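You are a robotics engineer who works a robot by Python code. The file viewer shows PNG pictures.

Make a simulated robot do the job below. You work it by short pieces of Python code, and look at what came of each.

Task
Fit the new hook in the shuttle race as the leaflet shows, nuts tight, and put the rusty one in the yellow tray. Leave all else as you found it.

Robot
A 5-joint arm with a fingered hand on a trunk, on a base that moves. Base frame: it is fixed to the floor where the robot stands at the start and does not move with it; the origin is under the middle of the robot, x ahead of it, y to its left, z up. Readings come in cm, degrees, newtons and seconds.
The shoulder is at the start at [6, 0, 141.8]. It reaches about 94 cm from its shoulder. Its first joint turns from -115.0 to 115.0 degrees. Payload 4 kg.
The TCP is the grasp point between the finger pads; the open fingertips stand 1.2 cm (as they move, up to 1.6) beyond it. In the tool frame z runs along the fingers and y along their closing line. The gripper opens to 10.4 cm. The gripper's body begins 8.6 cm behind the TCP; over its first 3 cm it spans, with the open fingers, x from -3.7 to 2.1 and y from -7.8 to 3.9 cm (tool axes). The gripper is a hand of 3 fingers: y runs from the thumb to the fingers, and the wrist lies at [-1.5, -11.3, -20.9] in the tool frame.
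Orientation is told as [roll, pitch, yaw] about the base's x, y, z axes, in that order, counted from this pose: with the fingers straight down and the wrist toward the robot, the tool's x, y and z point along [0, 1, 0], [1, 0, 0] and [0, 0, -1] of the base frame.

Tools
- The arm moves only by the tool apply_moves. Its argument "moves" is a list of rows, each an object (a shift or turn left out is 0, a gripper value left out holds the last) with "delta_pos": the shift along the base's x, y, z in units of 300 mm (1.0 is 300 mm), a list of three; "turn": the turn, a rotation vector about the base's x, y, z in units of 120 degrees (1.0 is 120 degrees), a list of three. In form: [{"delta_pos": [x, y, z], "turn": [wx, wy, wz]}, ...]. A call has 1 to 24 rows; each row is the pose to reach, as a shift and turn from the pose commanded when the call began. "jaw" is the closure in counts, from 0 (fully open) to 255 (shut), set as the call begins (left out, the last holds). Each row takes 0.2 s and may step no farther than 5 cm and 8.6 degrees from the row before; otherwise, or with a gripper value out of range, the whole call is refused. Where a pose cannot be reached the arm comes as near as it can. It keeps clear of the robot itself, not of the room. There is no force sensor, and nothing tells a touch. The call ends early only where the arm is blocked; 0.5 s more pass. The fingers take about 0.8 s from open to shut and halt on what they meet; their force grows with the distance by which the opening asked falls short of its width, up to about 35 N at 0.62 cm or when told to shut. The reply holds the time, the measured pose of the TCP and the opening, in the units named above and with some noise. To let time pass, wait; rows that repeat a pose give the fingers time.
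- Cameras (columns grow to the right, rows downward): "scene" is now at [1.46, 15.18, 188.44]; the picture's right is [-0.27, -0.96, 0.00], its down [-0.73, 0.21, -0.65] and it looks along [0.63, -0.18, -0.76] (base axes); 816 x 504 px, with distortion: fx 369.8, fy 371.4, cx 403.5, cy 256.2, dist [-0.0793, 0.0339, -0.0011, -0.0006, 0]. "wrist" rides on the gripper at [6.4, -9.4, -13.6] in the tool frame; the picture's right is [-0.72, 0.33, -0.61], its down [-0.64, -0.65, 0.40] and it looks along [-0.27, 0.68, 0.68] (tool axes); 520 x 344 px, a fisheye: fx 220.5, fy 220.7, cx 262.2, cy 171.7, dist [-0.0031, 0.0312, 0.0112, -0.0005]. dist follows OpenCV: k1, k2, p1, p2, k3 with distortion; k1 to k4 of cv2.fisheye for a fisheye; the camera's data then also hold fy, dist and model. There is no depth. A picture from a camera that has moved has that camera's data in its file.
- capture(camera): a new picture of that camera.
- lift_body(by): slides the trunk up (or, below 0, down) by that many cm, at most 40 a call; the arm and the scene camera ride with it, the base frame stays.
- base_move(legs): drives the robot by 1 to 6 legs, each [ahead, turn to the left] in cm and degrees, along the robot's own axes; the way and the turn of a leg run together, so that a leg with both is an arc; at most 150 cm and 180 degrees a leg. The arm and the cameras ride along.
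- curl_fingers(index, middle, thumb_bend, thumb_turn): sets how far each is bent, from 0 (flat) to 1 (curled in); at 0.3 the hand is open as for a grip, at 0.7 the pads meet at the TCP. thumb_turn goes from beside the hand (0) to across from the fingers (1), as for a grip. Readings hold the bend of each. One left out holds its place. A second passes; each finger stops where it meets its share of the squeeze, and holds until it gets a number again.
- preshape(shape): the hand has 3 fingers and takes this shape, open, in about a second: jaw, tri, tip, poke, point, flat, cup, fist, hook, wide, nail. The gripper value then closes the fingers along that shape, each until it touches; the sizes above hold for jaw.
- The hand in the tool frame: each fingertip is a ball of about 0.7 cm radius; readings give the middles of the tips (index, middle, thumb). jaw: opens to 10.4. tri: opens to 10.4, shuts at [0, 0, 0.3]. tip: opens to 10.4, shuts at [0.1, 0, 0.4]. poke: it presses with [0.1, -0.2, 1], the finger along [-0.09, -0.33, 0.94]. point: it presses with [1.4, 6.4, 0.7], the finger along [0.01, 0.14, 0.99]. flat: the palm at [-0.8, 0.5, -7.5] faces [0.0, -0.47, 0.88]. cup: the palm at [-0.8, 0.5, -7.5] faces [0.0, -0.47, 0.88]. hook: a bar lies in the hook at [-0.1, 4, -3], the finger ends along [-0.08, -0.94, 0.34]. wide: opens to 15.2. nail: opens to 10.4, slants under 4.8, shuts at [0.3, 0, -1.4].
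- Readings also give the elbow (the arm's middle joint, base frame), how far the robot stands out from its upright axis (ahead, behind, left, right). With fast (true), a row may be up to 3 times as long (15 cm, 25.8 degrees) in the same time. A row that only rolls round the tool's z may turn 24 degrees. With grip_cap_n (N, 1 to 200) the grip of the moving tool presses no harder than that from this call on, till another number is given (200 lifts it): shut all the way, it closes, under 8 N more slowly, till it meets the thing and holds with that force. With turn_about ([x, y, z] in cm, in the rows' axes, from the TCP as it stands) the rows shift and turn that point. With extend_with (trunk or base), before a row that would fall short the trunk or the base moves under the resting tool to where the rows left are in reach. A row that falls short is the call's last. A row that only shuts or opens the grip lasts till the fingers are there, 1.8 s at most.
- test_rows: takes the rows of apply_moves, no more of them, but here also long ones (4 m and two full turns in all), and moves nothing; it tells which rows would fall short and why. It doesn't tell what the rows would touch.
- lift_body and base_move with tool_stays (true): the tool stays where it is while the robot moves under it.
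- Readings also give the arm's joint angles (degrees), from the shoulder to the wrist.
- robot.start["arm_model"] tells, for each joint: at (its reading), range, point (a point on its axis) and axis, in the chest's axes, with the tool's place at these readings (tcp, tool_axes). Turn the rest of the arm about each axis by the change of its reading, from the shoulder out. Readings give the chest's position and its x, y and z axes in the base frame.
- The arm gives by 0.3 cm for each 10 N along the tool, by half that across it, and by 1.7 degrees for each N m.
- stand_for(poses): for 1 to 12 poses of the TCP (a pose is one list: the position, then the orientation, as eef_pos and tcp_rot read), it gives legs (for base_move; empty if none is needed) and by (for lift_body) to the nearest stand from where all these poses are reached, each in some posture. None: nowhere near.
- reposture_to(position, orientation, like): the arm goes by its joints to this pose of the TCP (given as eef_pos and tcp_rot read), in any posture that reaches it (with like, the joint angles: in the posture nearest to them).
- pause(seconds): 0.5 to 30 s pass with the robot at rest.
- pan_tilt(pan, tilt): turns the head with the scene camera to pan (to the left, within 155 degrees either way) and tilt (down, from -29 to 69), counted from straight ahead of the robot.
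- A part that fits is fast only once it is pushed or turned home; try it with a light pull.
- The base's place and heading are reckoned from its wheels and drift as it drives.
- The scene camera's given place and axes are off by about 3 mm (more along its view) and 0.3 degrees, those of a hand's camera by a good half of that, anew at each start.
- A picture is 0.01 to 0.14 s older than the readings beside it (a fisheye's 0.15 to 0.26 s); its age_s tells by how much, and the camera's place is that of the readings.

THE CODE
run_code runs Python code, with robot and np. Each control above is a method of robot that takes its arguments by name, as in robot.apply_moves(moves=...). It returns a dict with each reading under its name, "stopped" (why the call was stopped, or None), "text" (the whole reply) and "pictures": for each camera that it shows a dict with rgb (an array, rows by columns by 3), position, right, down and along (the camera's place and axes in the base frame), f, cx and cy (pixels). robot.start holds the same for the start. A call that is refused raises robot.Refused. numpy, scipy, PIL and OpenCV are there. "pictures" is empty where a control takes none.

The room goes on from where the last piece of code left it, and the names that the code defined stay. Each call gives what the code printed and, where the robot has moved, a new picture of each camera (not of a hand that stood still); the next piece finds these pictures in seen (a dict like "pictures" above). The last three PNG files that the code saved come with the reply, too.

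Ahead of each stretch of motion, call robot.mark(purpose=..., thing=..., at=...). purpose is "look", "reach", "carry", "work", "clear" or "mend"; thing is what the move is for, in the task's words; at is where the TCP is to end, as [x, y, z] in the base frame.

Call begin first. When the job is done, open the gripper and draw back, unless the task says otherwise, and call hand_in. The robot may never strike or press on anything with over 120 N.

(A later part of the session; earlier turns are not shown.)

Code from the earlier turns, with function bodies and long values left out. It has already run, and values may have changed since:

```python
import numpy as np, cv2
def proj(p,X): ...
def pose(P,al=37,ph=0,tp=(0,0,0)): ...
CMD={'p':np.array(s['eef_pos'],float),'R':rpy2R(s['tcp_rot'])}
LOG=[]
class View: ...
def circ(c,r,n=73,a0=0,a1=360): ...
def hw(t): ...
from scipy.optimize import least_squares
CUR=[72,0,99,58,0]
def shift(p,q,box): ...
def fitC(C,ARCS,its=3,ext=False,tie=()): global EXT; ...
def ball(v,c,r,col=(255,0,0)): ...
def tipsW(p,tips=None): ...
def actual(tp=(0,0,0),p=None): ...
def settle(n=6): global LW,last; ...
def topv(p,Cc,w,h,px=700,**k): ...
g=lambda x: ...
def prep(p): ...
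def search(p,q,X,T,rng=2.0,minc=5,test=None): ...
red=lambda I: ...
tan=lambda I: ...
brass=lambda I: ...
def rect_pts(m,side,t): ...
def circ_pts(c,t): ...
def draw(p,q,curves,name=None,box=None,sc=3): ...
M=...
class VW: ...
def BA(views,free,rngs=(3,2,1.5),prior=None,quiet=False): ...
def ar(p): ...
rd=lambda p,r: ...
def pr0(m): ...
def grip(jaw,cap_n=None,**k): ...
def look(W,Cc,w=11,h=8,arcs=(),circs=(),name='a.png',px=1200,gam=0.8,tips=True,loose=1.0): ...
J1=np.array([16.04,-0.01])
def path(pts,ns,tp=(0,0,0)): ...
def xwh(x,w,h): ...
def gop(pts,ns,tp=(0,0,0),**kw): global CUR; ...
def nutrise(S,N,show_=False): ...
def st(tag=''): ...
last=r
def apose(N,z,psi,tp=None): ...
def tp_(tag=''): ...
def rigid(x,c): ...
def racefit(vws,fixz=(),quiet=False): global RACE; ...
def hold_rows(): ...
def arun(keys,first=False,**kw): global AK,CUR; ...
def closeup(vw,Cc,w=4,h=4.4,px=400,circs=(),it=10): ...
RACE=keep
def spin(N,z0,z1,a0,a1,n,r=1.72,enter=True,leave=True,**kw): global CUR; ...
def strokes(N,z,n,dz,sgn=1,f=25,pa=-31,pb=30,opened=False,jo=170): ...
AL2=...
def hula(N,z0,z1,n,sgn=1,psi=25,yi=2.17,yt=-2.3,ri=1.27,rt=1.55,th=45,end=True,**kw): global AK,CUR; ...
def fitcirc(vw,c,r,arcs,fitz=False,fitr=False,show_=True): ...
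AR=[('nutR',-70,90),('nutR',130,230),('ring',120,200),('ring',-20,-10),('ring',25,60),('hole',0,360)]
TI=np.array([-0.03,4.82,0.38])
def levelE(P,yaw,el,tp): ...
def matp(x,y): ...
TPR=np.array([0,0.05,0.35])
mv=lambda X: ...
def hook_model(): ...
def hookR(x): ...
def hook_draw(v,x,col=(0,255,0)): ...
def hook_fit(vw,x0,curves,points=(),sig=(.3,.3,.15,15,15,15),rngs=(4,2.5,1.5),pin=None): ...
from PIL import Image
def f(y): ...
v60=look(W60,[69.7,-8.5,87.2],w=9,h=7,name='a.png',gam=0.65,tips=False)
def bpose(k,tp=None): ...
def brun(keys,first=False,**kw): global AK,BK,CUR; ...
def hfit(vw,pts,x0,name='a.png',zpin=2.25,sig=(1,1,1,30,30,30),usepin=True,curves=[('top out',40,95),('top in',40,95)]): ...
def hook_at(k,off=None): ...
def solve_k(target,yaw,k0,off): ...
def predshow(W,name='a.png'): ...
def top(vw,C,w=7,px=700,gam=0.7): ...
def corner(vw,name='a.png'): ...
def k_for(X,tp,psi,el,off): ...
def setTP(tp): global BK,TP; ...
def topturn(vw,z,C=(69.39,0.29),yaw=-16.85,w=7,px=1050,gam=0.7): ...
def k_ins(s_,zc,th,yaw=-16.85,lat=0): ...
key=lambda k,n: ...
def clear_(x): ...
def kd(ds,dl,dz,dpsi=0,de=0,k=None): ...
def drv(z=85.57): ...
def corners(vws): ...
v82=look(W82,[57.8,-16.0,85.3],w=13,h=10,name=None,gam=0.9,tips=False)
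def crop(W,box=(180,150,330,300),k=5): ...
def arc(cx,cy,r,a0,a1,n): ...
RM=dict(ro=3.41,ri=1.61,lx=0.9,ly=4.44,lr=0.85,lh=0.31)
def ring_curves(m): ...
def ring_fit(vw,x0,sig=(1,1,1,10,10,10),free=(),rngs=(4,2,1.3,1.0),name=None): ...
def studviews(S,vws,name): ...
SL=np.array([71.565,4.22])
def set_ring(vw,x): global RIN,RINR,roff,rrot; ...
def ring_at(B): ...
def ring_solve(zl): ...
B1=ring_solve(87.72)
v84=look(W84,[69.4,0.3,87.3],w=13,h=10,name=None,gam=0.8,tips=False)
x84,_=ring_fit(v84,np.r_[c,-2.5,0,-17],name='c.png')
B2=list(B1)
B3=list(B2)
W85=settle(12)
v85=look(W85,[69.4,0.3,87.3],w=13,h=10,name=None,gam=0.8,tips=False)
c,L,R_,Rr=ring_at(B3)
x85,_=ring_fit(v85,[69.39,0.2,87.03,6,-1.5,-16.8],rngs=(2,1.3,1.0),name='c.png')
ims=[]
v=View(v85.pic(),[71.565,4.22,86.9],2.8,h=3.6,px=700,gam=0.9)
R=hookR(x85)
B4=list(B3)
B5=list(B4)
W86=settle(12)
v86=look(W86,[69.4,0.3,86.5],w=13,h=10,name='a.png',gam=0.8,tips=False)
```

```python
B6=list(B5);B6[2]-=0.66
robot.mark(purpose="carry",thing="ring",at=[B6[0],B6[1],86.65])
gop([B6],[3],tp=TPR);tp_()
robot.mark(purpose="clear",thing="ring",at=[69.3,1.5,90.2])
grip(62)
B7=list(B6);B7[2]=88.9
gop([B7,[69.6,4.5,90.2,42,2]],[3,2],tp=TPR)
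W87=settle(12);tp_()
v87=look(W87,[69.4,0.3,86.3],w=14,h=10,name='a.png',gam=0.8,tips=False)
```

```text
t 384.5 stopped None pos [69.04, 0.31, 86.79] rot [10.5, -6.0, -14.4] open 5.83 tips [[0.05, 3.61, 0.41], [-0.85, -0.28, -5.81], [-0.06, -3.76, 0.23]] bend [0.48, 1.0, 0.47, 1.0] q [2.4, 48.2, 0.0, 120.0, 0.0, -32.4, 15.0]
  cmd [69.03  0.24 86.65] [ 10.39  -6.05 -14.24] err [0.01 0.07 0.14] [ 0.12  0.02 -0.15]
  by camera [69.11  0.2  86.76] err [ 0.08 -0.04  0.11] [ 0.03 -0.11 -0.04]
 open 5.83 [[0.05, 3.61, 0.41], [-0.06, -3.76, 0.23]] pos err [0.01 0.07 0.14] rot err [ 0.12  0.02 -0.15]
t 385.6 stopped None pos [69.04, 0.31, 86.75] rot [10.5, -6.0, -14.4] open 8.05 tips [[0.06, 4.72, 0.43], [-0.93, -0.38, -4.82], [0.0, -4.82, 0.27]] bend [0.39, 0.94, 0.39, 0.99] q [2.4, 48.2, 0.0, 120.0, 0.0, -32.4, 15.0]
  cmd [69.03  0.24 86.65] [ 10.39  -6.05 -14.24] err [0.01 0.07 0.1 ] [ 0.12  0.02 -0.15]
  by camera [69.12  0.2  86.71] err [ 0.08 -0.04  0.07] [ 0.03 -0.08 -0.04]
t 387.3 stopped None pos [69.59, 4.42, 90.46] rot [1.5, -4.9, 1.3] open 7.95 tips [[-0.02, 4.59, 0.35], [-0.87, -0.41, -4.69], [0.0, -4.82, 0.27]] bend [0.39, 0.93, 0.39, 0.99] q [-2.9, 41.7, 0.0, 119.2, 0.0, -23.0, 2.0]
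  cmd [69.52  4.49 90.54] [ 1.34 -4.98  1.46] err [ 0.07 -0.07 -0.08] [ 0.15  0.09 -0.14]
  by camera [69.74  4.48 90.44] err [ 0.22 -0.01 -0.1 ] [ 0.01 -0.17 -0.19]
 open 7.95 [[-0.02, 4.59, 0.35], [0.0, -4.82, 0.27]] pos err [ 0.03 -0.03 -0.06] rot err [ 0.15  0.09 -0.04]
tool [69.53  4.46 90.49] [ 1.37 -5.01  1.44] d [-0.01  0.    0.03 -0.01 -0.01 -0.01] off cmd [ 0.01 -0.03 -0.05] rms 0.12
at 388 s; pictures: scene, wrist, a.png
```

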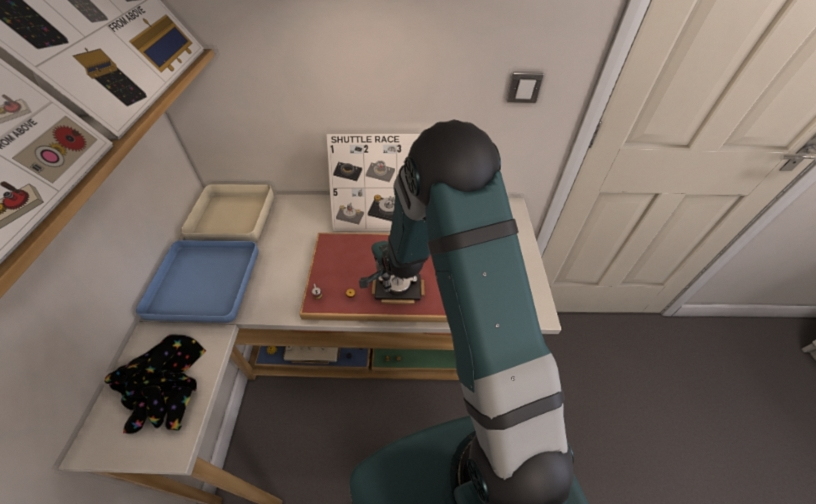

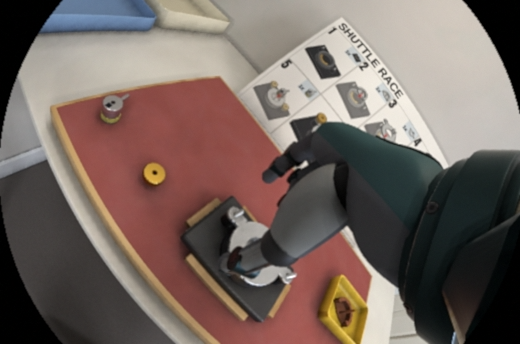

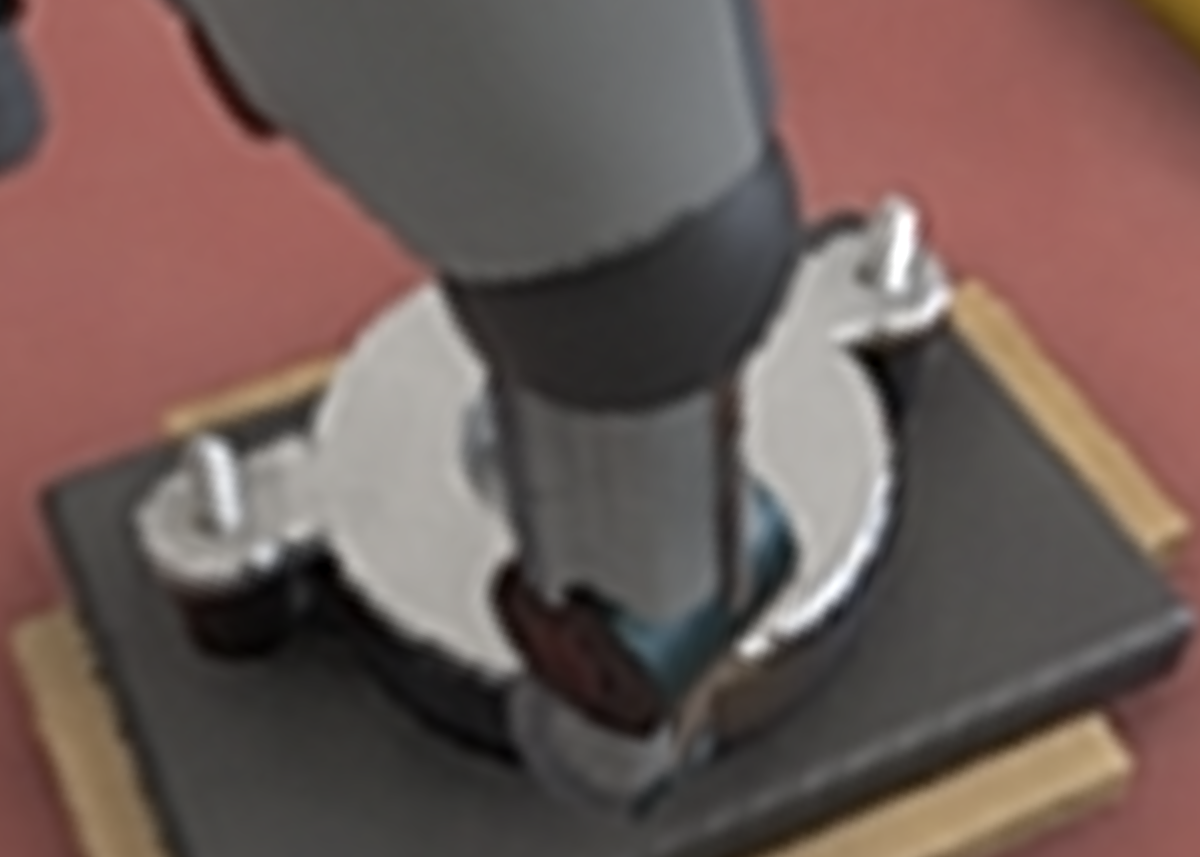

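```python
x87,_=ring_fit(v87,[69.45,0.24,86.02,0,0,-16.8],sig=(1,1,.03,.3,.3,10),rngs=(2,1.3,1.0))
cL=fitcirc(v87,[70.56,13.32,83.97],1.2,[(-110,110)])
cL2=fitcirc(v85,[70.56,13.32,83.97],1.2,[(-100,100)])
cR=fitcirc(v60,[77.26,-7.6,83.97],1.2,[(-100,100)]);cR2=fitcirc(v82,[77.26,-7.6,83.97],1.2,[(-80,80)])
v=View(v87.pic(),[70.56,13.32,83.6],4,h=4,px=700,gam=0.8);v.line(circ(cL,1.2));v.line(circ(cL,0.25));v.save('a.png')
print(AL2,AR,M['nutL'],M['nutR'],M['ring'],M['hole'],RACE)
```

```text
ring [69.406, 0.302, 86.053, 0.044, -0.167, -16.39] +- [0.05, 0.03, 0.08, 0.29, 0.37, 0.3] med 0.56 {}
   holes L [71.52  4.29 86.06] R [69.02 -4.19 86.05]
circle [70.52 13.27 83.97] 1.2 n 26 med res 0.24
circle [70.55 13.24 83.97] 1.2 n 24 med res 0.31
circle [77.28 -7.56 83.97] 1.2 n 24 med res 0.11
circle [77.28 -7.63 83.97] 1.2 n 19 med res 0.11
[('nutL', -80, 90), ('nutL', 130, 230), ('nutR', -90, 90), ('nutR', 130, 230), ('ring', 120, 260), ('ring', -45, -25), ('hole', 130, 330)] [('nutR', -70, 90), ('nutR', 130, 230), ('ring', 120, 200), ('ring', -20, -10), ('ring', 25, 60), ('hole', 0, 360)] [71.45  4.25 87.67  1.17] [69.07 -4.22 87.55  1.17] [69.46  0.24 85.99  3.41] [69.46  0.24 85.99  1.61] [0.14 0.04 1.37 0.31 0.2 ]
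at 388 s; pictures: a.png
```

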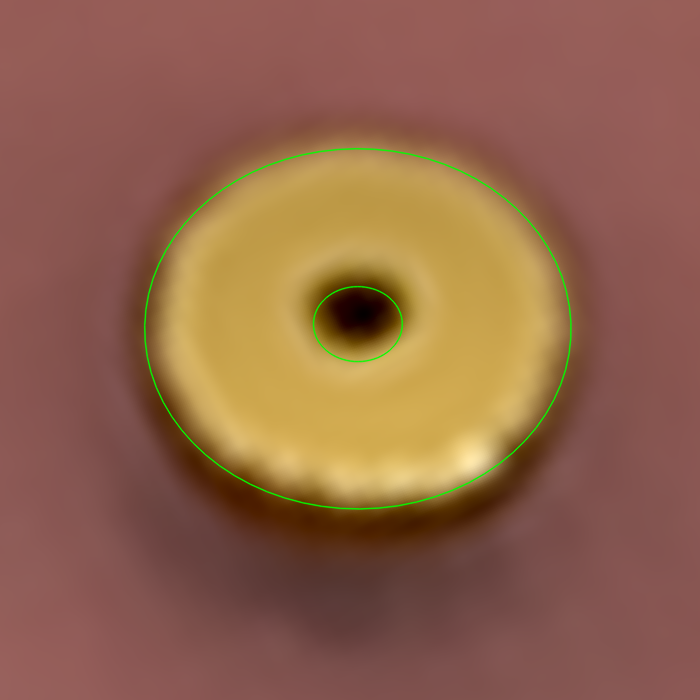

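```python
TP=np.array([0,-0.05,0.35]);OFF=np.array([0.01,-0.02,0.02]);NL0=np.array([70.56,13.32])
X=CMD['p']+CMD['R']@TP+OFF;l=CMD['R'][:,1];a=np.degrees(np.arctan2(*((X-OFF)[:2]-J1)[::-1]))
BK=np.r_[X,np.degrees(np.arctan2(l[1],l[0]))-a,np.degrees(np.arcsin(l[2]))];P,o=bpose(BK);print(BK,pose(P,*o,TP)[0]-CMD['p'])
robot.mark(purpose="reach",thing="left nut",at=[70.56,13.32,84.1])
brun([((70.3,11.2),88.6,15,0,4),(NL0,85.8,25,0,3),(NL0,83.73,25,0,3)],jaw=160)
grip(255,9);tp_('shut')
robot.mark(purpose="carry",thing="left nut",at=[71.56,4.22,89.0])
brun([(NL0+[0.1,-0.5],87.0,25,0,3),((71.2,8.0),89.5,25,0,3),(SL,89.3,25,0,3),(SL,88.6,25,0,2)])
W88=settle(12);tp_()
v88=look(W88,[71.56,4.22,87.6],w=7,h=6,name='a.png',gam=0.8,tips=False)
```

```text
[69.51  4.48 90.21 -3.36  4.98] [ 0. -0. -0.]
t 390.3 stopped None pos [70.45, 13.37, 84.1] rot [-19.8, 0.1, 38.8] open 3.78 tips [[-0.03, 2.53, 0.42], [-0.87, -0.41, -4.69], [-0.07, -2.84, 0.27]] bend [0.55, 0.93, 0.55, 1.0] q [-14.3, 53.3, 0.0, 109.7, 0.0, -24.2, -31.0]
  cmd [70.51 13.46 84.04] [-19.92  -0.    38.76] err [-0.06 -0.09  0.06] [0.03 0.15 0.04]
  by camera [70.48 13.4  84.09] err [-0.03 -0.07  0.06] [-0.09  0.16  0.02]
t 391.2 stopped None pos [70.45, 13.38, 84.14] rot [-19.9, 0.1, 38.8] open 1.75 tips [[-0.04, 1.83, 0.57], [-0.87, -0.41, -4.69], [-0.03, -1.89, 0.3]] bend [0.61, 0.93, 0.63, 1.0] q [-14.3, 53.2, 0.0, 109.7, 0.0, -24.2, -31.0]
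  cmd [70.51 13.46 84.04] [-19.92  -0.    38.76] err [-0.06 -0.08  0.1 ] [-0.04  0.09  0.04]
  by camera [70.49 13.4  84.14] err [-0.03 -0.06  0.1 ] [-0.08  0.14  0.02]
shut open 1.75 [[-0.04, 1.83, 0.57], [-0.03, -1.89, 0.3]] pos err [-0.06 -0.08  0.1 ] rot err [-0.04  0.09  0.04]
t 393.8 stopped None pos [71.51, 4.35, 88.86] rot [-20.1, 0.2, 29.5] open 1.85 tips [[-0.04, 1.62, 0.5], [-0.79, -0.31, -5.8], [-0.03, -1.64, 0.3]] bend [0.63, 1.0, 0.63, 1.0] q [-5.0, 45.4, 0.0, 113.6, 0.0, -20.3, -31.3]
  cmd [71.54  4.37 88.91] [-19.92   0.    29.38] err [-0.03 -0.02 -0.05] [-0.26  0.08  0.12]
  by camera [71.49  4.24 88.99] err [-0.05 -0.13  0.08] [-0.26  0.11  0.19]
 open 1.85 [[-0.04, 1.62, 0.5], [-0.03, -1.64, 0.3]] pos err [-0.04 -0.02 -0.05] rot err [-0.26  0.08  0.12]
tool [71.51  4.32 88.92] [-20.05   0.17  29.53] d [ 0.01  0.02 -0.01  0.06 -0.01 -0.  ] off cmd [-0.03 -0.05  0.01] rms 0.17
at 394 s; pictures: scene, wrist, a.png
```

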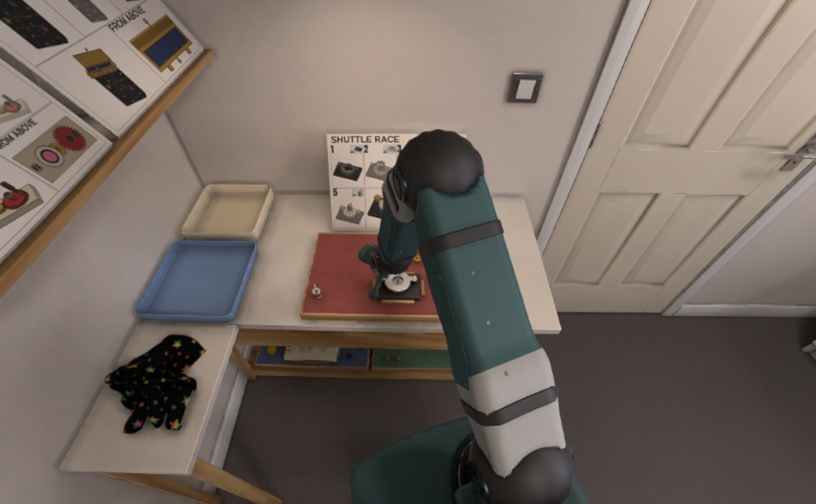

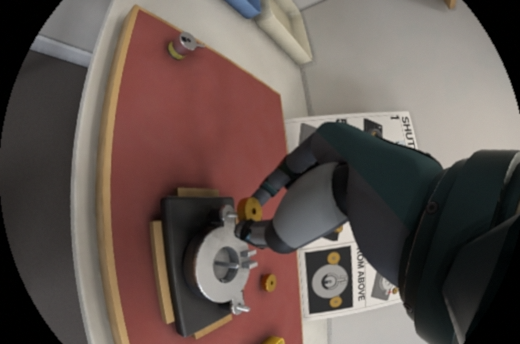

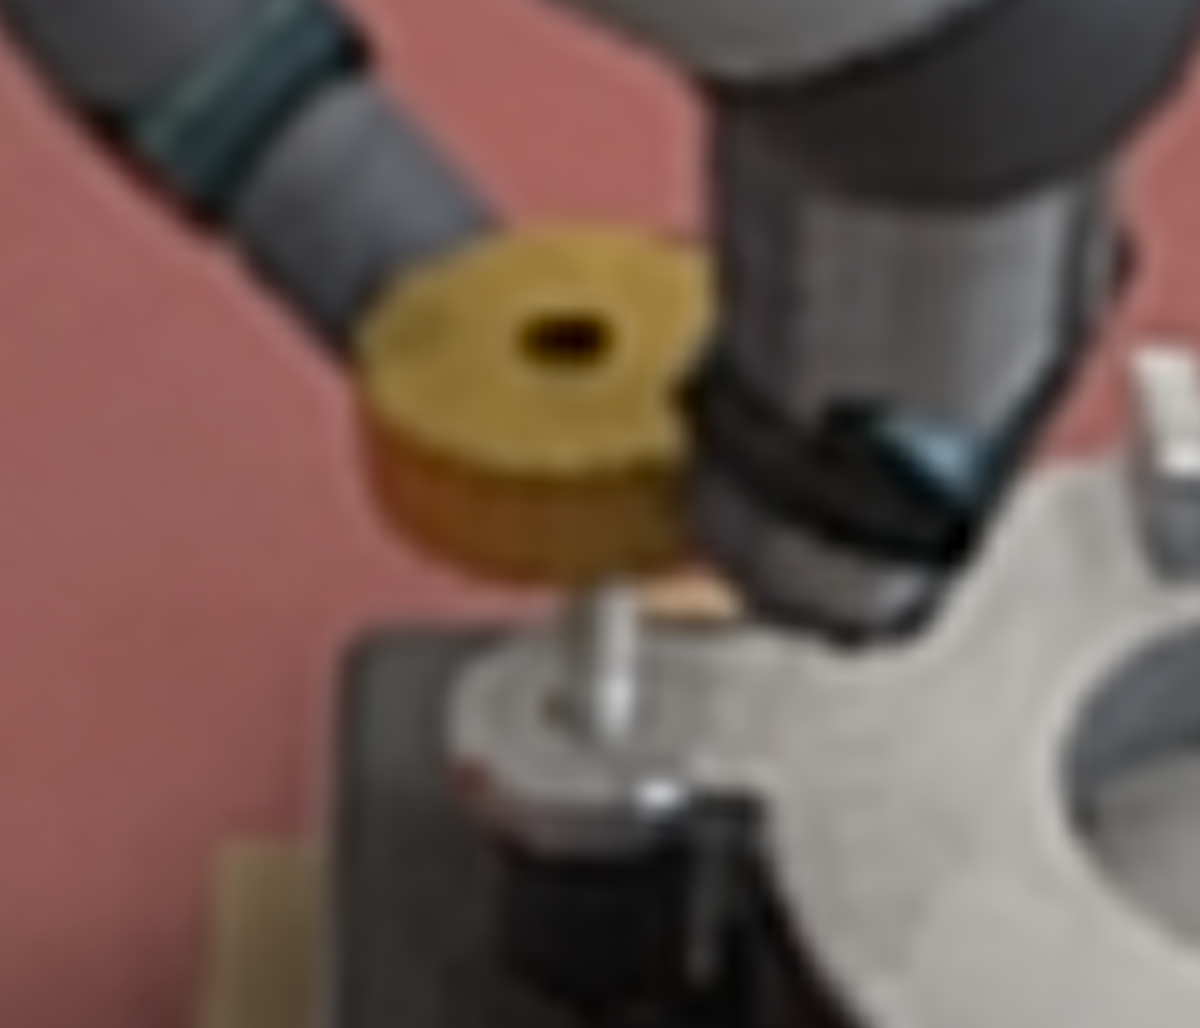

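```python
def nut_fit(vw,x0,sig,top=(-20,95),near=(110,215),bot=(110,205),name='c.png',r=1.18,hole=True,rngs=(4,2,1.3)):
    "x: top centre, tilt x, tilt y; arcs are counted from the direction away from the camera"
    q=vw.cam();x=np.array(x0,float);az=np.degrees(np.arctan2(x[1]-q['position'][1],x[0]-q['position'][0]))
    cs=[arc(0,0,r,az+top[0],az+top[1],14),arc(0,0,r,az+near[0],az+near[1],14)]
    if bot: X,T=arc(0,0,r,az+bot[0],az+bot[1],12);cs.append((X-[0,0,0.85],T))
    if hole: cs.append(arc(0,0,0.26,0,330,12))
    RR=lambda y:hookR(np.r_[y,0])
    for rng in rngs:
        R=RR(x);E=[search(vw.p,q,X@R.T+x[:3],T@R.T,rng if len(X)!=12 or X[0,2]<0 else min(rng,1.5),minc=3) for X,T in cs]
        def f(y):
            R=RR(y);o=[((np.atleast_2d(proj(q,X[i]@R.T+y[:3]))-uv)*nn).sum(1)/0.3 for (X,T),(i,uv,nn) in zip(cs,E) if len(i)]
            return np.concatenate(o+[(y-x0)/np.array(sig)])
        o=least_squares(f,x,loss='soft_l1');x=o.x
    R=RR(x);P,Rt=vw.tool();print('nut',x.round(3).tolist(),'+-',np.sqrt(np.diag(np.linalg.pinv(o.jac.T@o.jac))).round(2).tolist(),'bottom',x[:3]-1.27*R[:,2],'pinch pt in tool',Rt.T@(x[:3]-0.2*R[:,2]-P))
    if name:
        v=View(vw.pic(),x[:3]-[0,0,1],5,h=5,px=900,gam=0.8)
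        for X,T in cs: v.line(X@R.T+x[:3])
        v.save(name)
    return x
P88,R88=v88.tool();Q=P88+R88@TP;print(Q)
n88=nut_fit(v88,[Q[0]+0.15,Q[1]+0.15,Q[2]+0.2,0,0],(1,1,.01,10,10))
for dz in (0.1,0.3): nut_fit(v88,[n88[0],n88[1],Q[2]+dz,0,0],(1,1,.01,10,10),name=None)
nut_fit(v88,n88,(1,1,1,10,10),name=None);print(v88.cam()['position'])
```

```text
[71.52  4.19 88.59]
nut [71.702, 4.374, 88.792, -1.817, 2.703] +- [0.01, 0.01, 0.01, 0.81, 0.48] bottom [71.64  4.33 87.52] pinch pt in tool [0.07 0.19 0.32]
nut [71.823, 4.339, 88.693, -1.715, 2.104] +- [0.02, 0.01, 0.01, 0.82, 0.48] bottom [71.78  4.3  87.42] pinch pt in tool [0.02 0.28 0.45]
nut [71.581, 4.406, 88.891, -1.928, 3.156] +- [0.01, 0.01, 0.01, 0.8, 0.48] bottom [71.51  4.36 87.62] pinch pt in tool [0.12 0.1  0.2 ]
nut [71.641, 4.39, 88.842, -2.073, 2.854] +- [0.11, 0.03, 0.09, 0.84, 0.66] bottom [71.58  4.34 87.57] pinch pt in tool [0.09 0.14 0.26]
[57.86  8.85 99.66]
at 394 s; pictures: c.png
```

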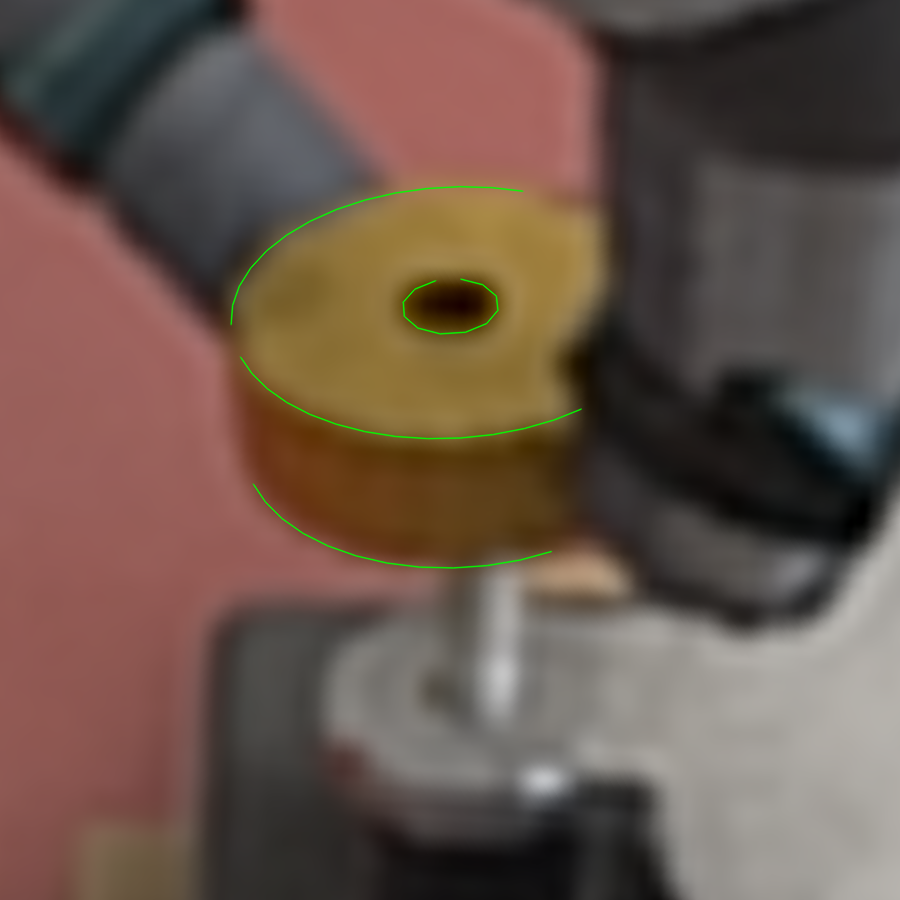

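```python
OFF=P88-CMD['p'];setTP([0.07,0.19,0.32]);print(BK)
NS=SL+[-0.005,-0.02]
robot.mark(purpose="carry",thing="left nut",at=[71.45,4.2,87.8])
brun([(NS,88.47,25,3,1),(NS,88.0,25,3,3)])
W89=settle(12);tp_()
v89=look(W89,[71.56,4.22,87.3],w=7,h=6,name='a.png',gam=0.8,tips=False)
P89,R89=v89.tool();Q=P89+R89@TP;print(Q)
n89=nut_fit(v89,[Q[0],Q[1],Q[2]+0.2,0,0],(1,1,.03,10,10))
```

```text
check [0. 0. 0.]
[71.69  4.37 88.6  24.83  0.  ]
t 395.3 stopped None pos [71.42, 4.13, 88.39] rot [-22.5, -2.6, 30.7] open 1.85 tips [[-0.04, 1.62, 0.5], [-0.79, -0.31, -5.8], [-0.03, -1.64, 0.3]] bend [0.63, 1.0, 0.63, 1.0] q [-4.9, 46.8, 0.0, 115.6, 0.0, -27.3, -32.8]
  cmd [71.39  4.2  88.3 ] [-22.39  -2.77  30.53] err [ 0.03 -0.07  0.09] [-0.18  0.09  0.17]
  by camera [71.29  4.04 88.25] err [-0.1  -0.16 -0.05] [-0.31  0.03  0.22]
 open 1.85 [[-0.04, 1.62, 0.5], [-0.03, -1.64, 0.3]] pos err [ 0.02 -0.06  0.11] rot err [-0.18  0.09  0.17]
tool [71.42  4.16 88.27] [-22.51  -2.68  30.66] d [ 0.07  0.06 -0.07  0.09 -0.04 -0.07] off cmd [ 0.03 -0.04 -0.03] rms 0.18
[71.62  4.21 87.96]
nut [71.619, 4.222, 88.159, -2.664, -1.314] +- [0.04, 0.01, 0.03, 0.81, 0.48] bottom [71.65  4.16 86.89] pinch pt in tool [0.07 0.19 0.32]
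at 396 s; pictures: scene, wrist, a.png, c.png
```

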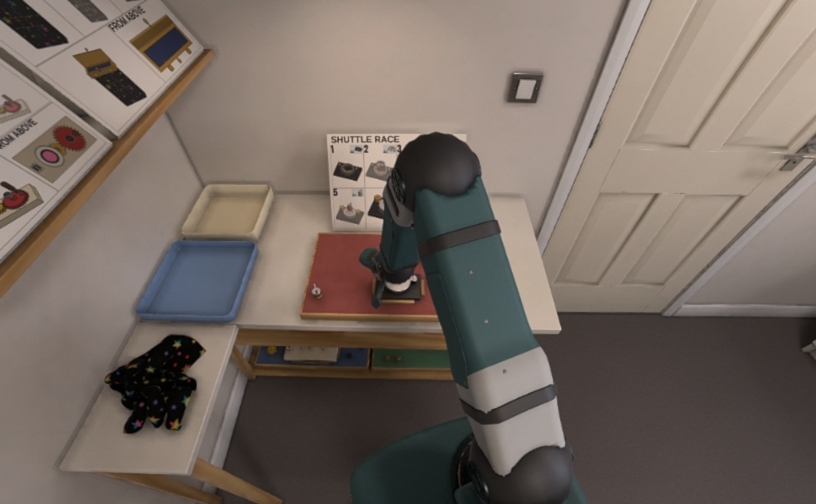

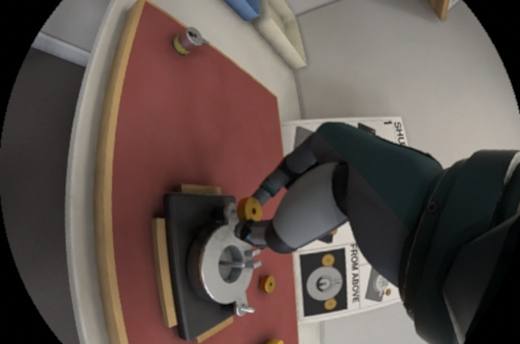

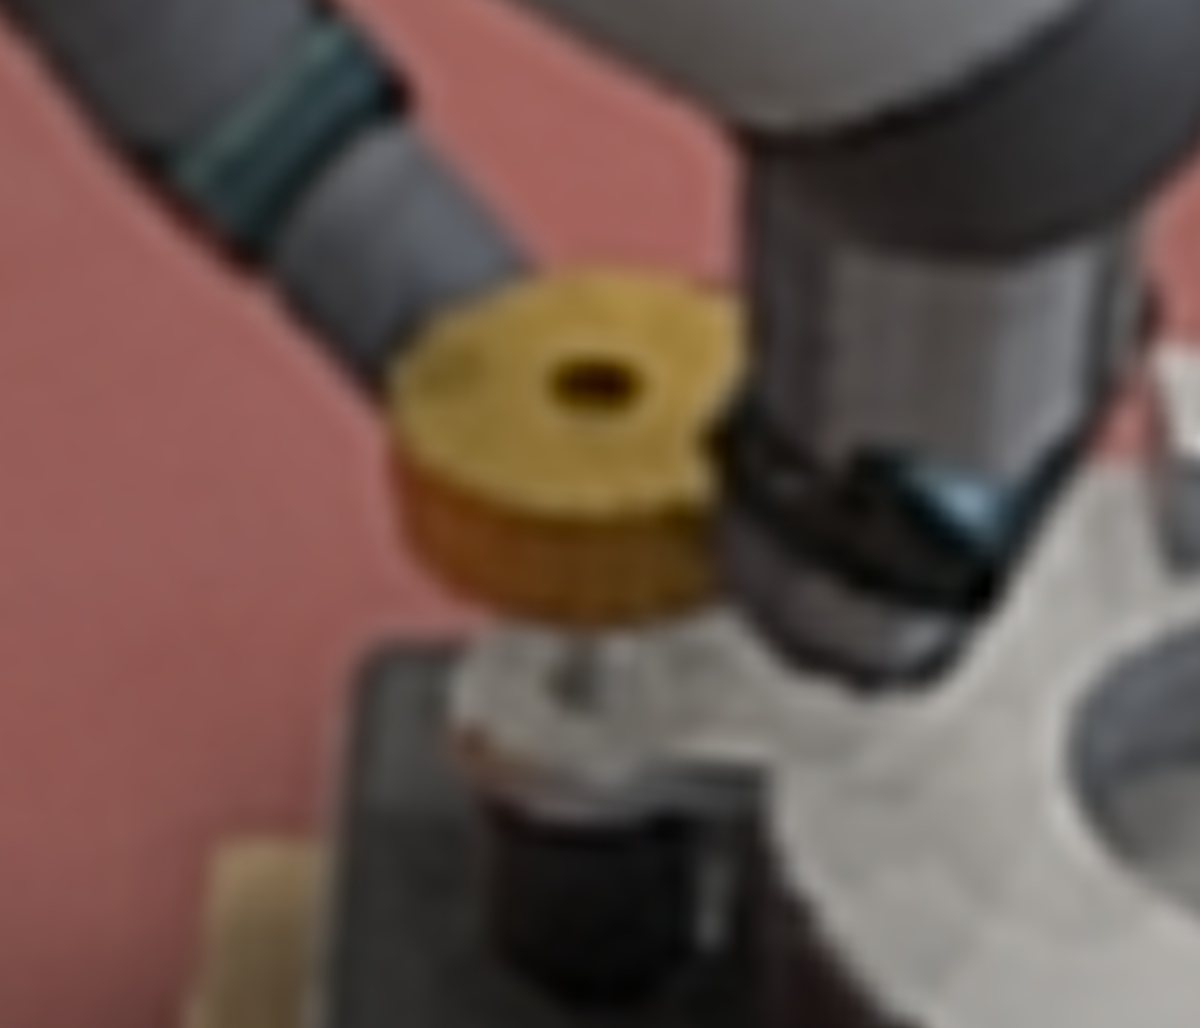

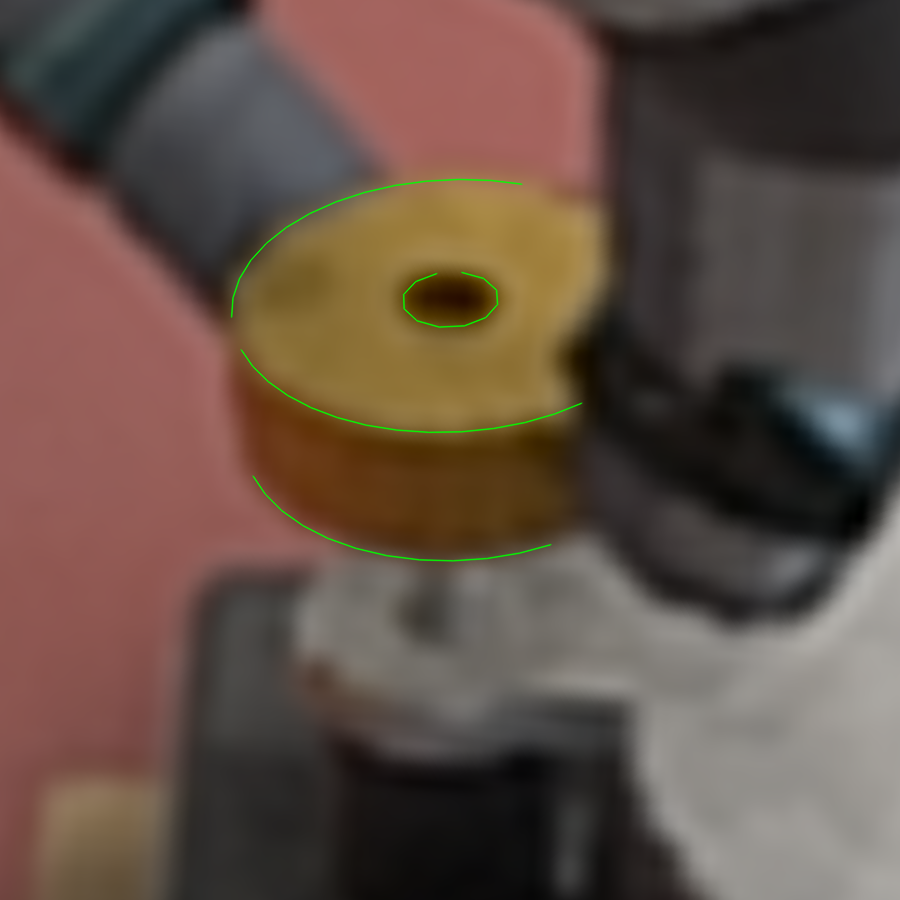

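```python
OFF=np.array([0.01,-0.04,0.0])
robot.mark(purpose="work",thing="left nut",at=[71.5,4.2,87.6])
brun([(NS,87.36,25,2,3)]);tp_('down')
brun([(NS,87.32,-30,1,11)]);tp_('turned')
W90=settle(10);tp_()
v90=look(W90,[71.56,4.22,87.0],w=7,h=6,name='a.png',gam=0.8,tips=False)
P90,R90=v90.tool();Q=P90+R90@TP;print(Q)
def nutz(vw,N,z0,top=(-20,95),near=(110,215),name='c.png',bot=None,hole=False):
    return nut_fit(vw,[N[0],N[1],z0,0,0],(.03,.03,1,3,3),top=top,near=near,bot=bot,hole=hole,name=name)
n90=nutz(v90,SL,87.55,top=(30,95),near=(100,170))
```

```text
t 396.7 stopped None pos [71.33, 4.14, 87.73] rot [-21.7, -2.1, 30.1] open 1.78 tips [[-0.04, 1.62, 0.5], [-0.79, -0.31, -5.8], [-0.03, -1.64, 0.3]] bend [0.62, 1.0, 0.63, 1.0] q [-4.9, 47.5, 0.0, 114.8, 0.0, -26.3, -32.3]
  cmd [71.35  4.19 87.68] [-21.59  -1.86  30.11] err [-0.02 -0.05  0.05] [ 0.02 -0.26 -0.02]
  by camera [71.37  4.1  87.6 ] err [ 0.02 -0.08 -0.08] [ 0.01 -0.22  0.16]
down open 1.78 [[-0.04, 1.62, 0.5], [-0.03, -1.64, 0.3]] pos err [-0.02 -0.05  0.05] rot err [ 0.02 -0.26 -0.02]
t 399.2 stopped None pos [71.14, 4.05, 87.68] rot [23.2, -1.1, -26.2] open 1.8 tips [[-0.04, 1.62, 0.5], [-0.79, -0.31, -5.8], [-0.09, -1.68, 0.36]] bend [0.62, 1.0, 0.63, 1.0] q [-0.8, 48.5, 0.0, 116.8, 0.0, -29.0, 34.7]
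  cmd [71.29  4.15 87.58] [ 23.    -0.92 -26.01] err [-0.15 -0.1   0.1 ] [ 0.1  -0.25 -0.18]
  by camera [71.22  3.99 87.68] err [-0.08 -0.16  0.1 ] [ 0.15 -0.18 -0.27]
turned open 1.8 [[-0.04, 1.62, 0.5], [-0.09, -1.68, 0.36]] pos err [-0.15 -0.1   0.1 ] rot err [ 0.1  -0.25 -0.18]
 open 1.81 [[-0.04, 1.62, 0.5], [-0.09, -1.68, 0.36]] pos err [-0.16 -0.13  0.08] rot err [ 0.1  -0.25 -0.28]
tool [71.29  4.03 87.67] [ 23.23  -1.05 -26.24] d [0.12 0.03 0.01 0.03 0.01 0.06] off cmd [ 0.   -0.13  0.09] rms 0.14
[71.55  4.11 87.41]
nut [71.558, 4.19, 87.681, -0.876, 3.708] +- [0.03, 0.01, 0.06, 2.21, 1.2] bottom [71.48  4.17 86.41] pinch pt in tool [0.16 0.15 0.28]
at 400 s; pictures: scene, wrist, a.png, c.png
```

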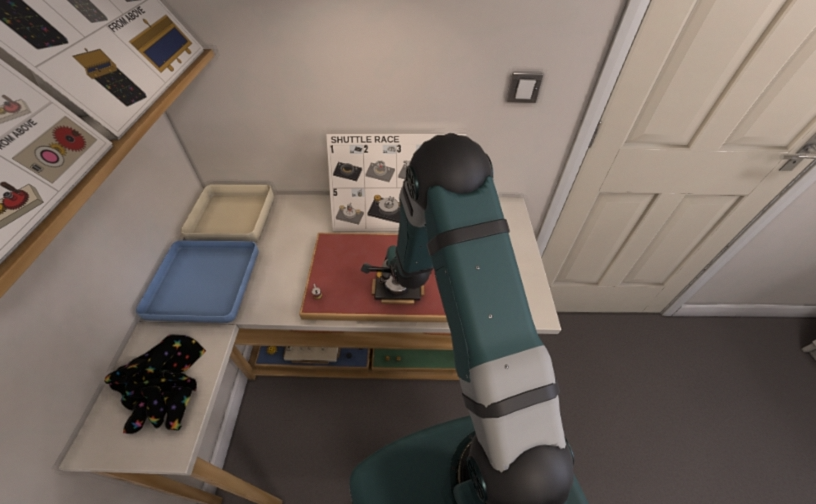

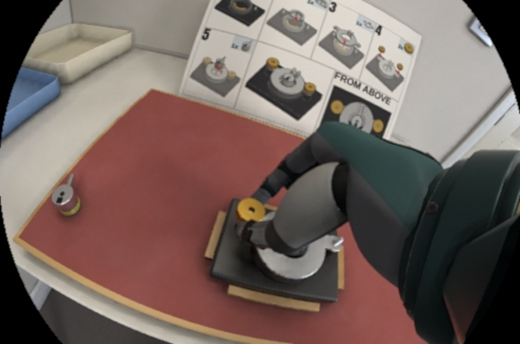

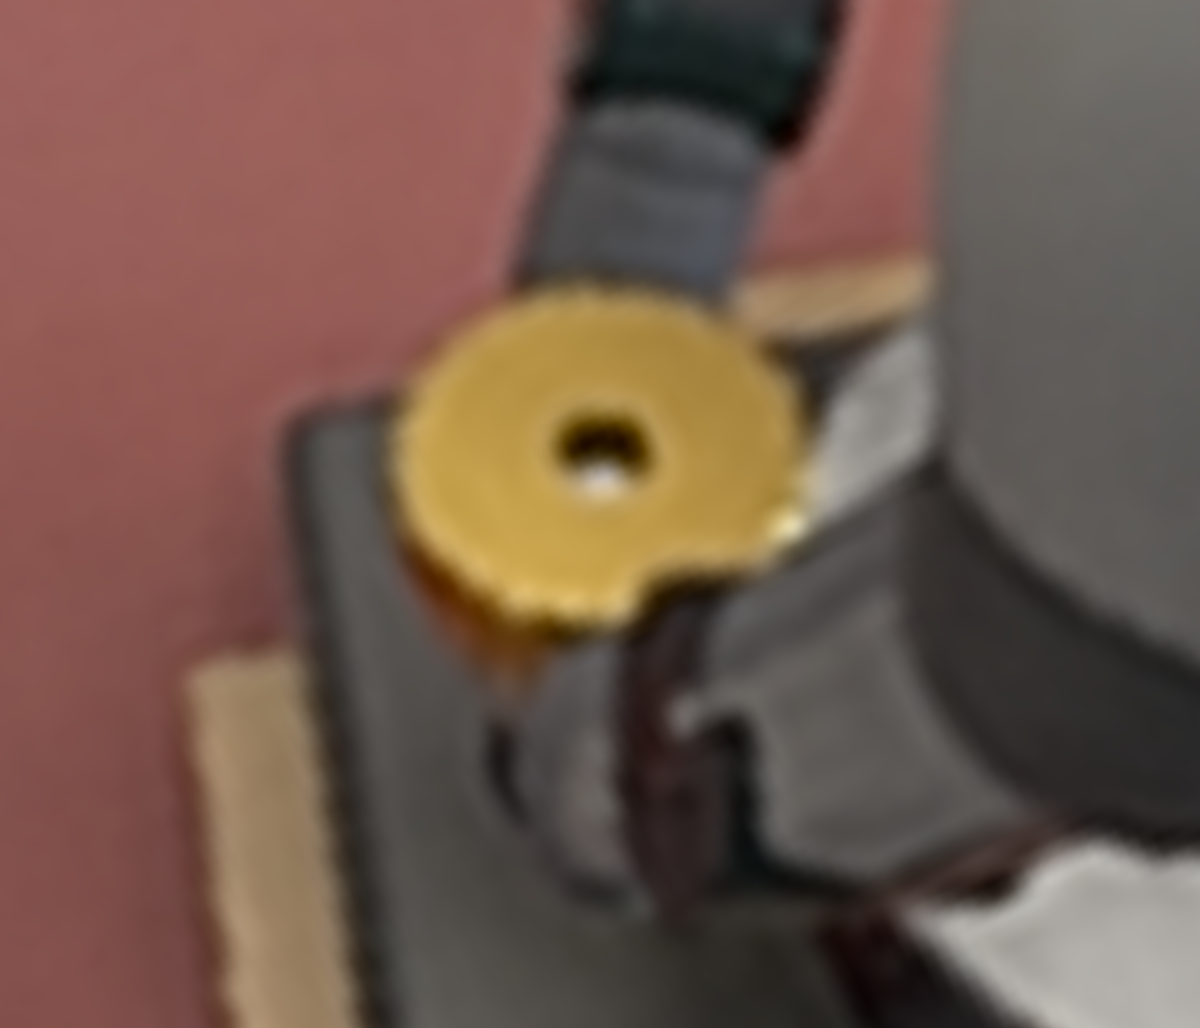

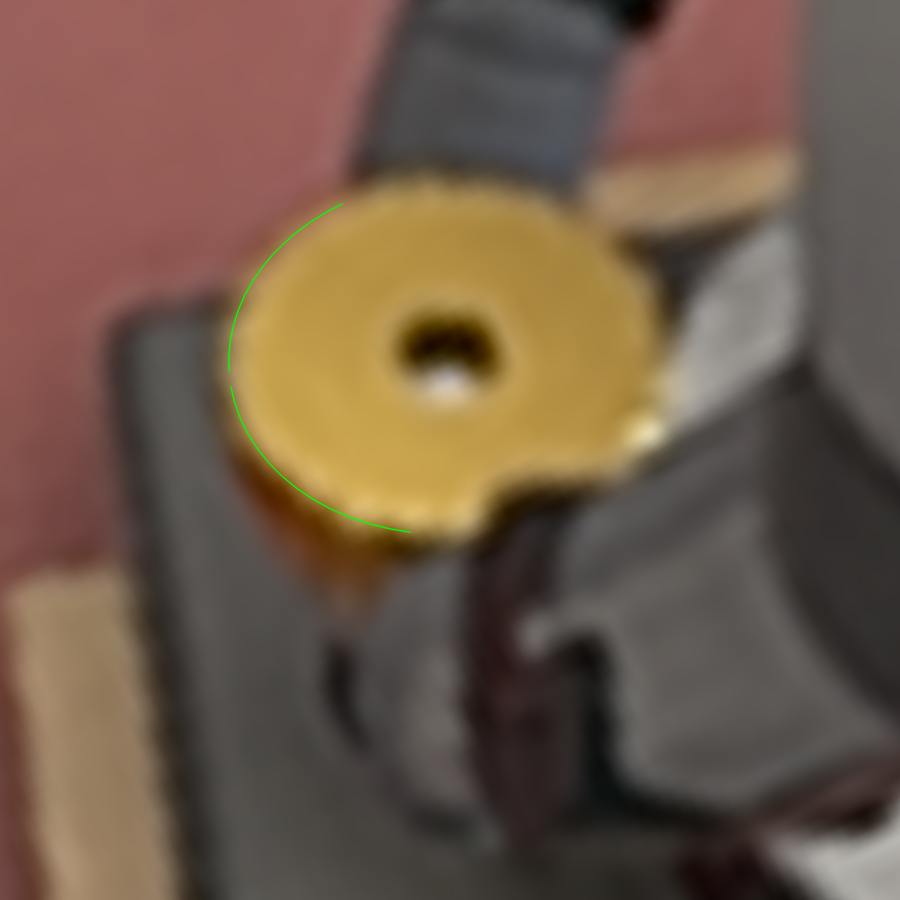

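```python
setTP([0.04,0.10,0.35]);OFF=np.array([0.01,-0.06,0.02])
def strokes2(N,z,n,dz=-0.06,f=12,pa=30,pb=-31,jo=170,adv=-0.014,nb=6,nf=9):
    for i in range(n):
        brun([(N,z,pa,0,nb)],first=True,jaw=jo,quiet=True)
        brun([(N,z+dz,pb,0,nf)],first=True,jaw=255,grip_cap_n=f,quiet=True);tp_(i);z+=adv
    return z
robot.mark(purpose="work",thing="left nut",at=[71.4,4.15,87.6])
z=strokes2(SL,87.36,2)
e0=np.array(last['eef_pos']);W91=settle(6);v91=look(W91,[71.56,4.22,87.0],w=7,h=6,name=None,tips=False);n91=nutz(v91,SL,87.6,top=(-70,95),near=(100,170),name=None)
brun([(SL,BK[2]+0.45,BK[3],0,2)],quiet=True);tp_('pull')
W92=settle(6);v92=look(W92,[71.56,4.22,87.0],w=7,h=6,name=None,tips=False);n92=nutz(v92,SL,87.7,top=(-70,95),near=(100,170))
```

```text
check [-0. -0. -0.]
0 open 1.77 [[0.08, 1.51, 0.42], [-0.11, -1.76, 0.31]] pos err [-0.12 -0.1  -0.09] rot err [ 0.08 -0.04 -0.22]
1 open 1.59 [[0.1, 1.54, 0.52], [0.03, -1.77, 0.29]] pos err [-0.1  -0.08  0.01] rot err [ 0.04 -0.13 -0.12]
tool [71.42  4.05 87.57] [ 23.12  -0.08 -26.7 ] d [ 0.08 -0.03 -0.01 -0.01  0.02 -0.02] off cmd [ 0.04 -0.12  0.  ] rms 0.12
nut [71.572, 4.204, 87.6, 0.73, 2.305] +- [0.03, 0.01, 0.05, 1.36, 1.31] bottom [71.52  4.22 86.33] pinch pt in tool [0.12 0.06 0.24]
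pull open 1.51 [[0.11, 1.56, 0.53], [0.03, -1.77, 0.29]] pos err [-0.14 -0.2  -0.25] rot err [-0.01  0.   -0.12]
tool [71.4   4.02 87.74] [ 23.09   0.01 -26.69] d [ 0.15  0.11 -0.02  0.08  0.    0.  ] off cmd [ 0.01 -0.15 -0.29] rms 0.15
nut [71.564, 4.175, 87.572, 3.451, 2.462] +- [0.03, 0.02, 0.05, 1.26, 1.46] bottom [71.51  4.25 86.31] pinch pt in tool [0.06 0.06 0.42]
at 413 s; pictures: scene, wrist, c.png
```

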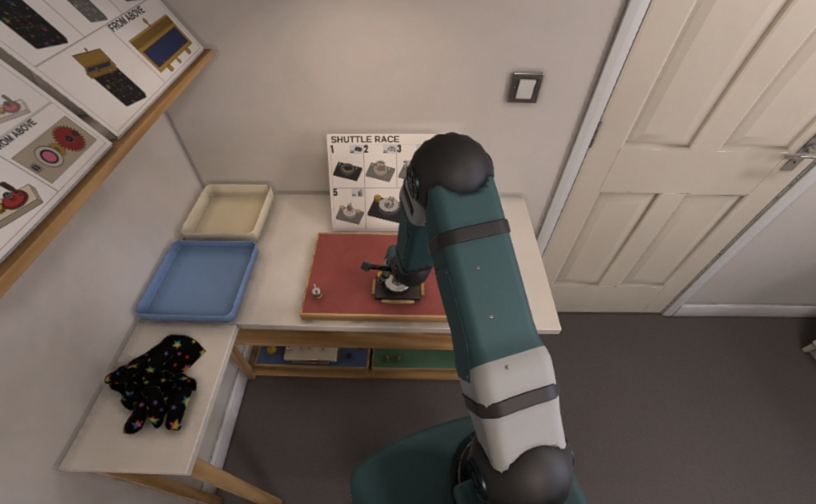

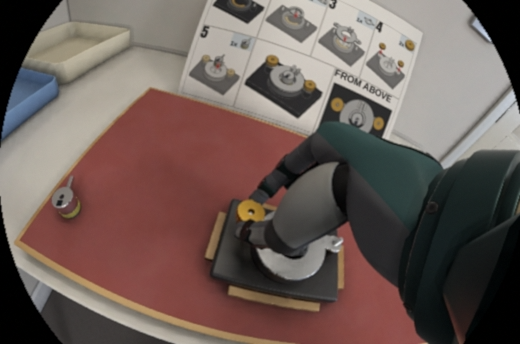

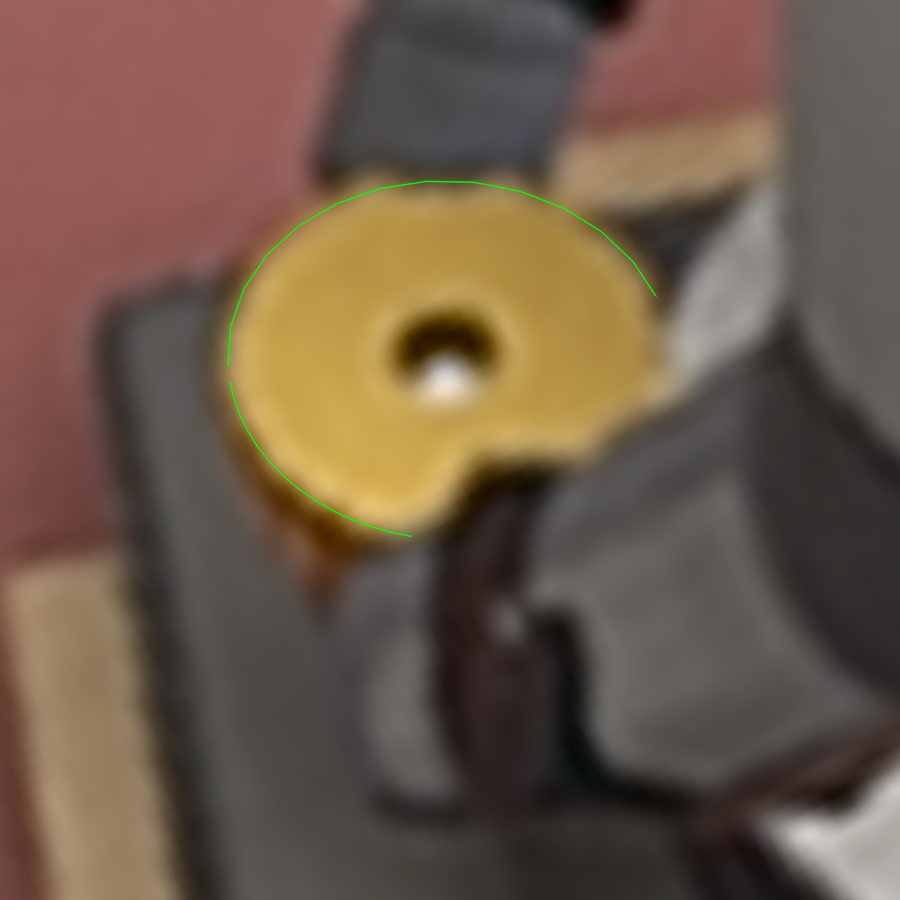

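```python
t0=None
for r,p,R,w in LOG:
    if r['opening']>7.5 and 100<r['time']<296 and abs(R[2,0])<0.03:
        print(round(r['time'],1),(p+R@TI).round(2),r['fingertips'][0],np.round(np.array(r['eef_pos'])-p,2))
print(TI)
```

```text
Traceback (most recent call last):
  File "code153", line 2, in <module>
    for r,p,R,w in LOG:
        ^^^^^^^
ValueError: too many values to unpack (expected 4)
at 413 s; pictures: none, as the robot has not moved
```

```python
for e in LOG:
    r,p,R=e[0],e[1],e[2]
    if r['opening']>7.5 and 100<r['time']<296 and abs(R[2,0])<0.03:
        print(round(r['time'],1),(p+R@TI).round(2),r['fingertips'][0],np.round(np.array(r['eef_pos'])-p,2))
print(TI)
```

```text
Traceback (most recent call last):
  File "code154", line 2, in <module>
    r,p,R=e[0],e[1],e[2]
          ~^^^
KeyError: 0
at 413 s; pictures: none, as the robot has not moved
```

```python
for e in LOG:
    if isinstance(e,dict): continue
    r,p,R=e[0],e[1],e[2]
    if r['opening']>7.5 and 100<r['time']<296 and abs(R[2,0])<0.03:
        print(round(r['time'],1),(p+R@TI).round(2),r['fingertips'][0],np.round(np.array(r['eef_pos'])-p,2))
print(TI)
```

```text
108.7 [73.73  3.99 87.14] [-0.05, 4.85, 0.37] [-0.05  0.04 -0.18]
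114.3 [73.71  4.08 87.17] [0.02, 4.89, 0.34] [0.1  0.01 0.09]
166.9 [73.49  4.03 87.22] [-0.08, 4.9, 0.47] [-0.07  0.04  0.05]
172.2 [73.7   4.07 87.3 ] [-0.06, 4.79, 0.37] [-0.11  0.02  0.05]
177.9 [72.83  4.47 87.34] [-0.01, 5.02, 0.41] [ 0.04 -0.14 -0.08]
182.9 [73.77  4.06 87.42] [-0.02, 4.78, 0.42] [-0.14 -0.04 -0.06]
235.2 [71.13 -4.41 87.09] [-0.02, 4.87, 0.35] [ 0.01 -0.08 -0.04]
240.5 [70.25 -3.97 87.15] [-0.03, 4.99, 0.4] [ 0.1 -0.1  0. ]
245.6 [71.31 -4.35 87.23] [0.05, 4.68, 0.31] [-0.09 -0.07  0.13]
251.3 [70.25 -3.97 87.27] [0.08, 5.04, 0.39] [-0.04 -0.2   0.06]
256.4 [71.31 -4.35 87.34] [-0.03, 4.8, 0.4] [-0.12 -0.04 -0.04]
262.1 [70.25 -3.97 87.31] [0.05, 5.01, 0.4] [ 0.03 -0.08  0.01]
266.9 [70.25 -3.97 87.35] [-0.03, 4.82, 0.45] [-0.05 -0.05  0.13]
272.1 [71.31 -4.35 87.39] [0.01, 4.78, 0.39] [-0.01 -0.03  0.1 ]
[-0.03  4.82  0.38]
at 413 s; pictures: none, as the robot has not moved
```

```python
OFF=np.array([0.0,-0.03,0.02])
def to_spin(N,z,a=-10):
    "from the pinch at the end of a stroke to the index standing behind the nut"
    global CUR
    X=np.r_[N+2.3*np.array([np.cos(np.radians(a)),np.sin(np.radians(a))]),z]-OFF
    CUR[:3]=CMD['p']+CMD['R']@TI
    grip(120,quiet=True)
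    return gop([[*X,37,0]],[7],tp=TI,jaw=50,quiet=True)
robot.mark(purpose="work",thing="left nut",at=[69.0,4.0,87.6])
X=np.r_[SL+2.3*np.array([np.cos(np.radians(-10)),np.sin(np.radians(-10))]),87.4]-OFF
CUR[:3]=CMD['p']+CMD['R']@TI
ps=path([[*X,37,0]],[7],TI)
for p,R in ps: print((p+R@TI).round(2),(p+R@[0,-4.85,0.28]).round(2))
```

```text
[75.48  2.37 87.62] [66.55  6.09 87.6 ]
[75.2   2.62 87.58] [66.04  5.71 87.48]
[74.93  2.86 87.54] [65.57  5.3  87.4 ]
[74.65  3.11 87.5 ] [65.14  4.86 87.36]
[74.38  3.36 87.46] [64.77  4.41 87.36]
[74.1   3.6  87.42] [64.44  3.95 87.4 ]
[73.83  3.85 87.38] [64.17  3.48 87.48]
at 413 s; pictures: none, as the robot has not moved
```

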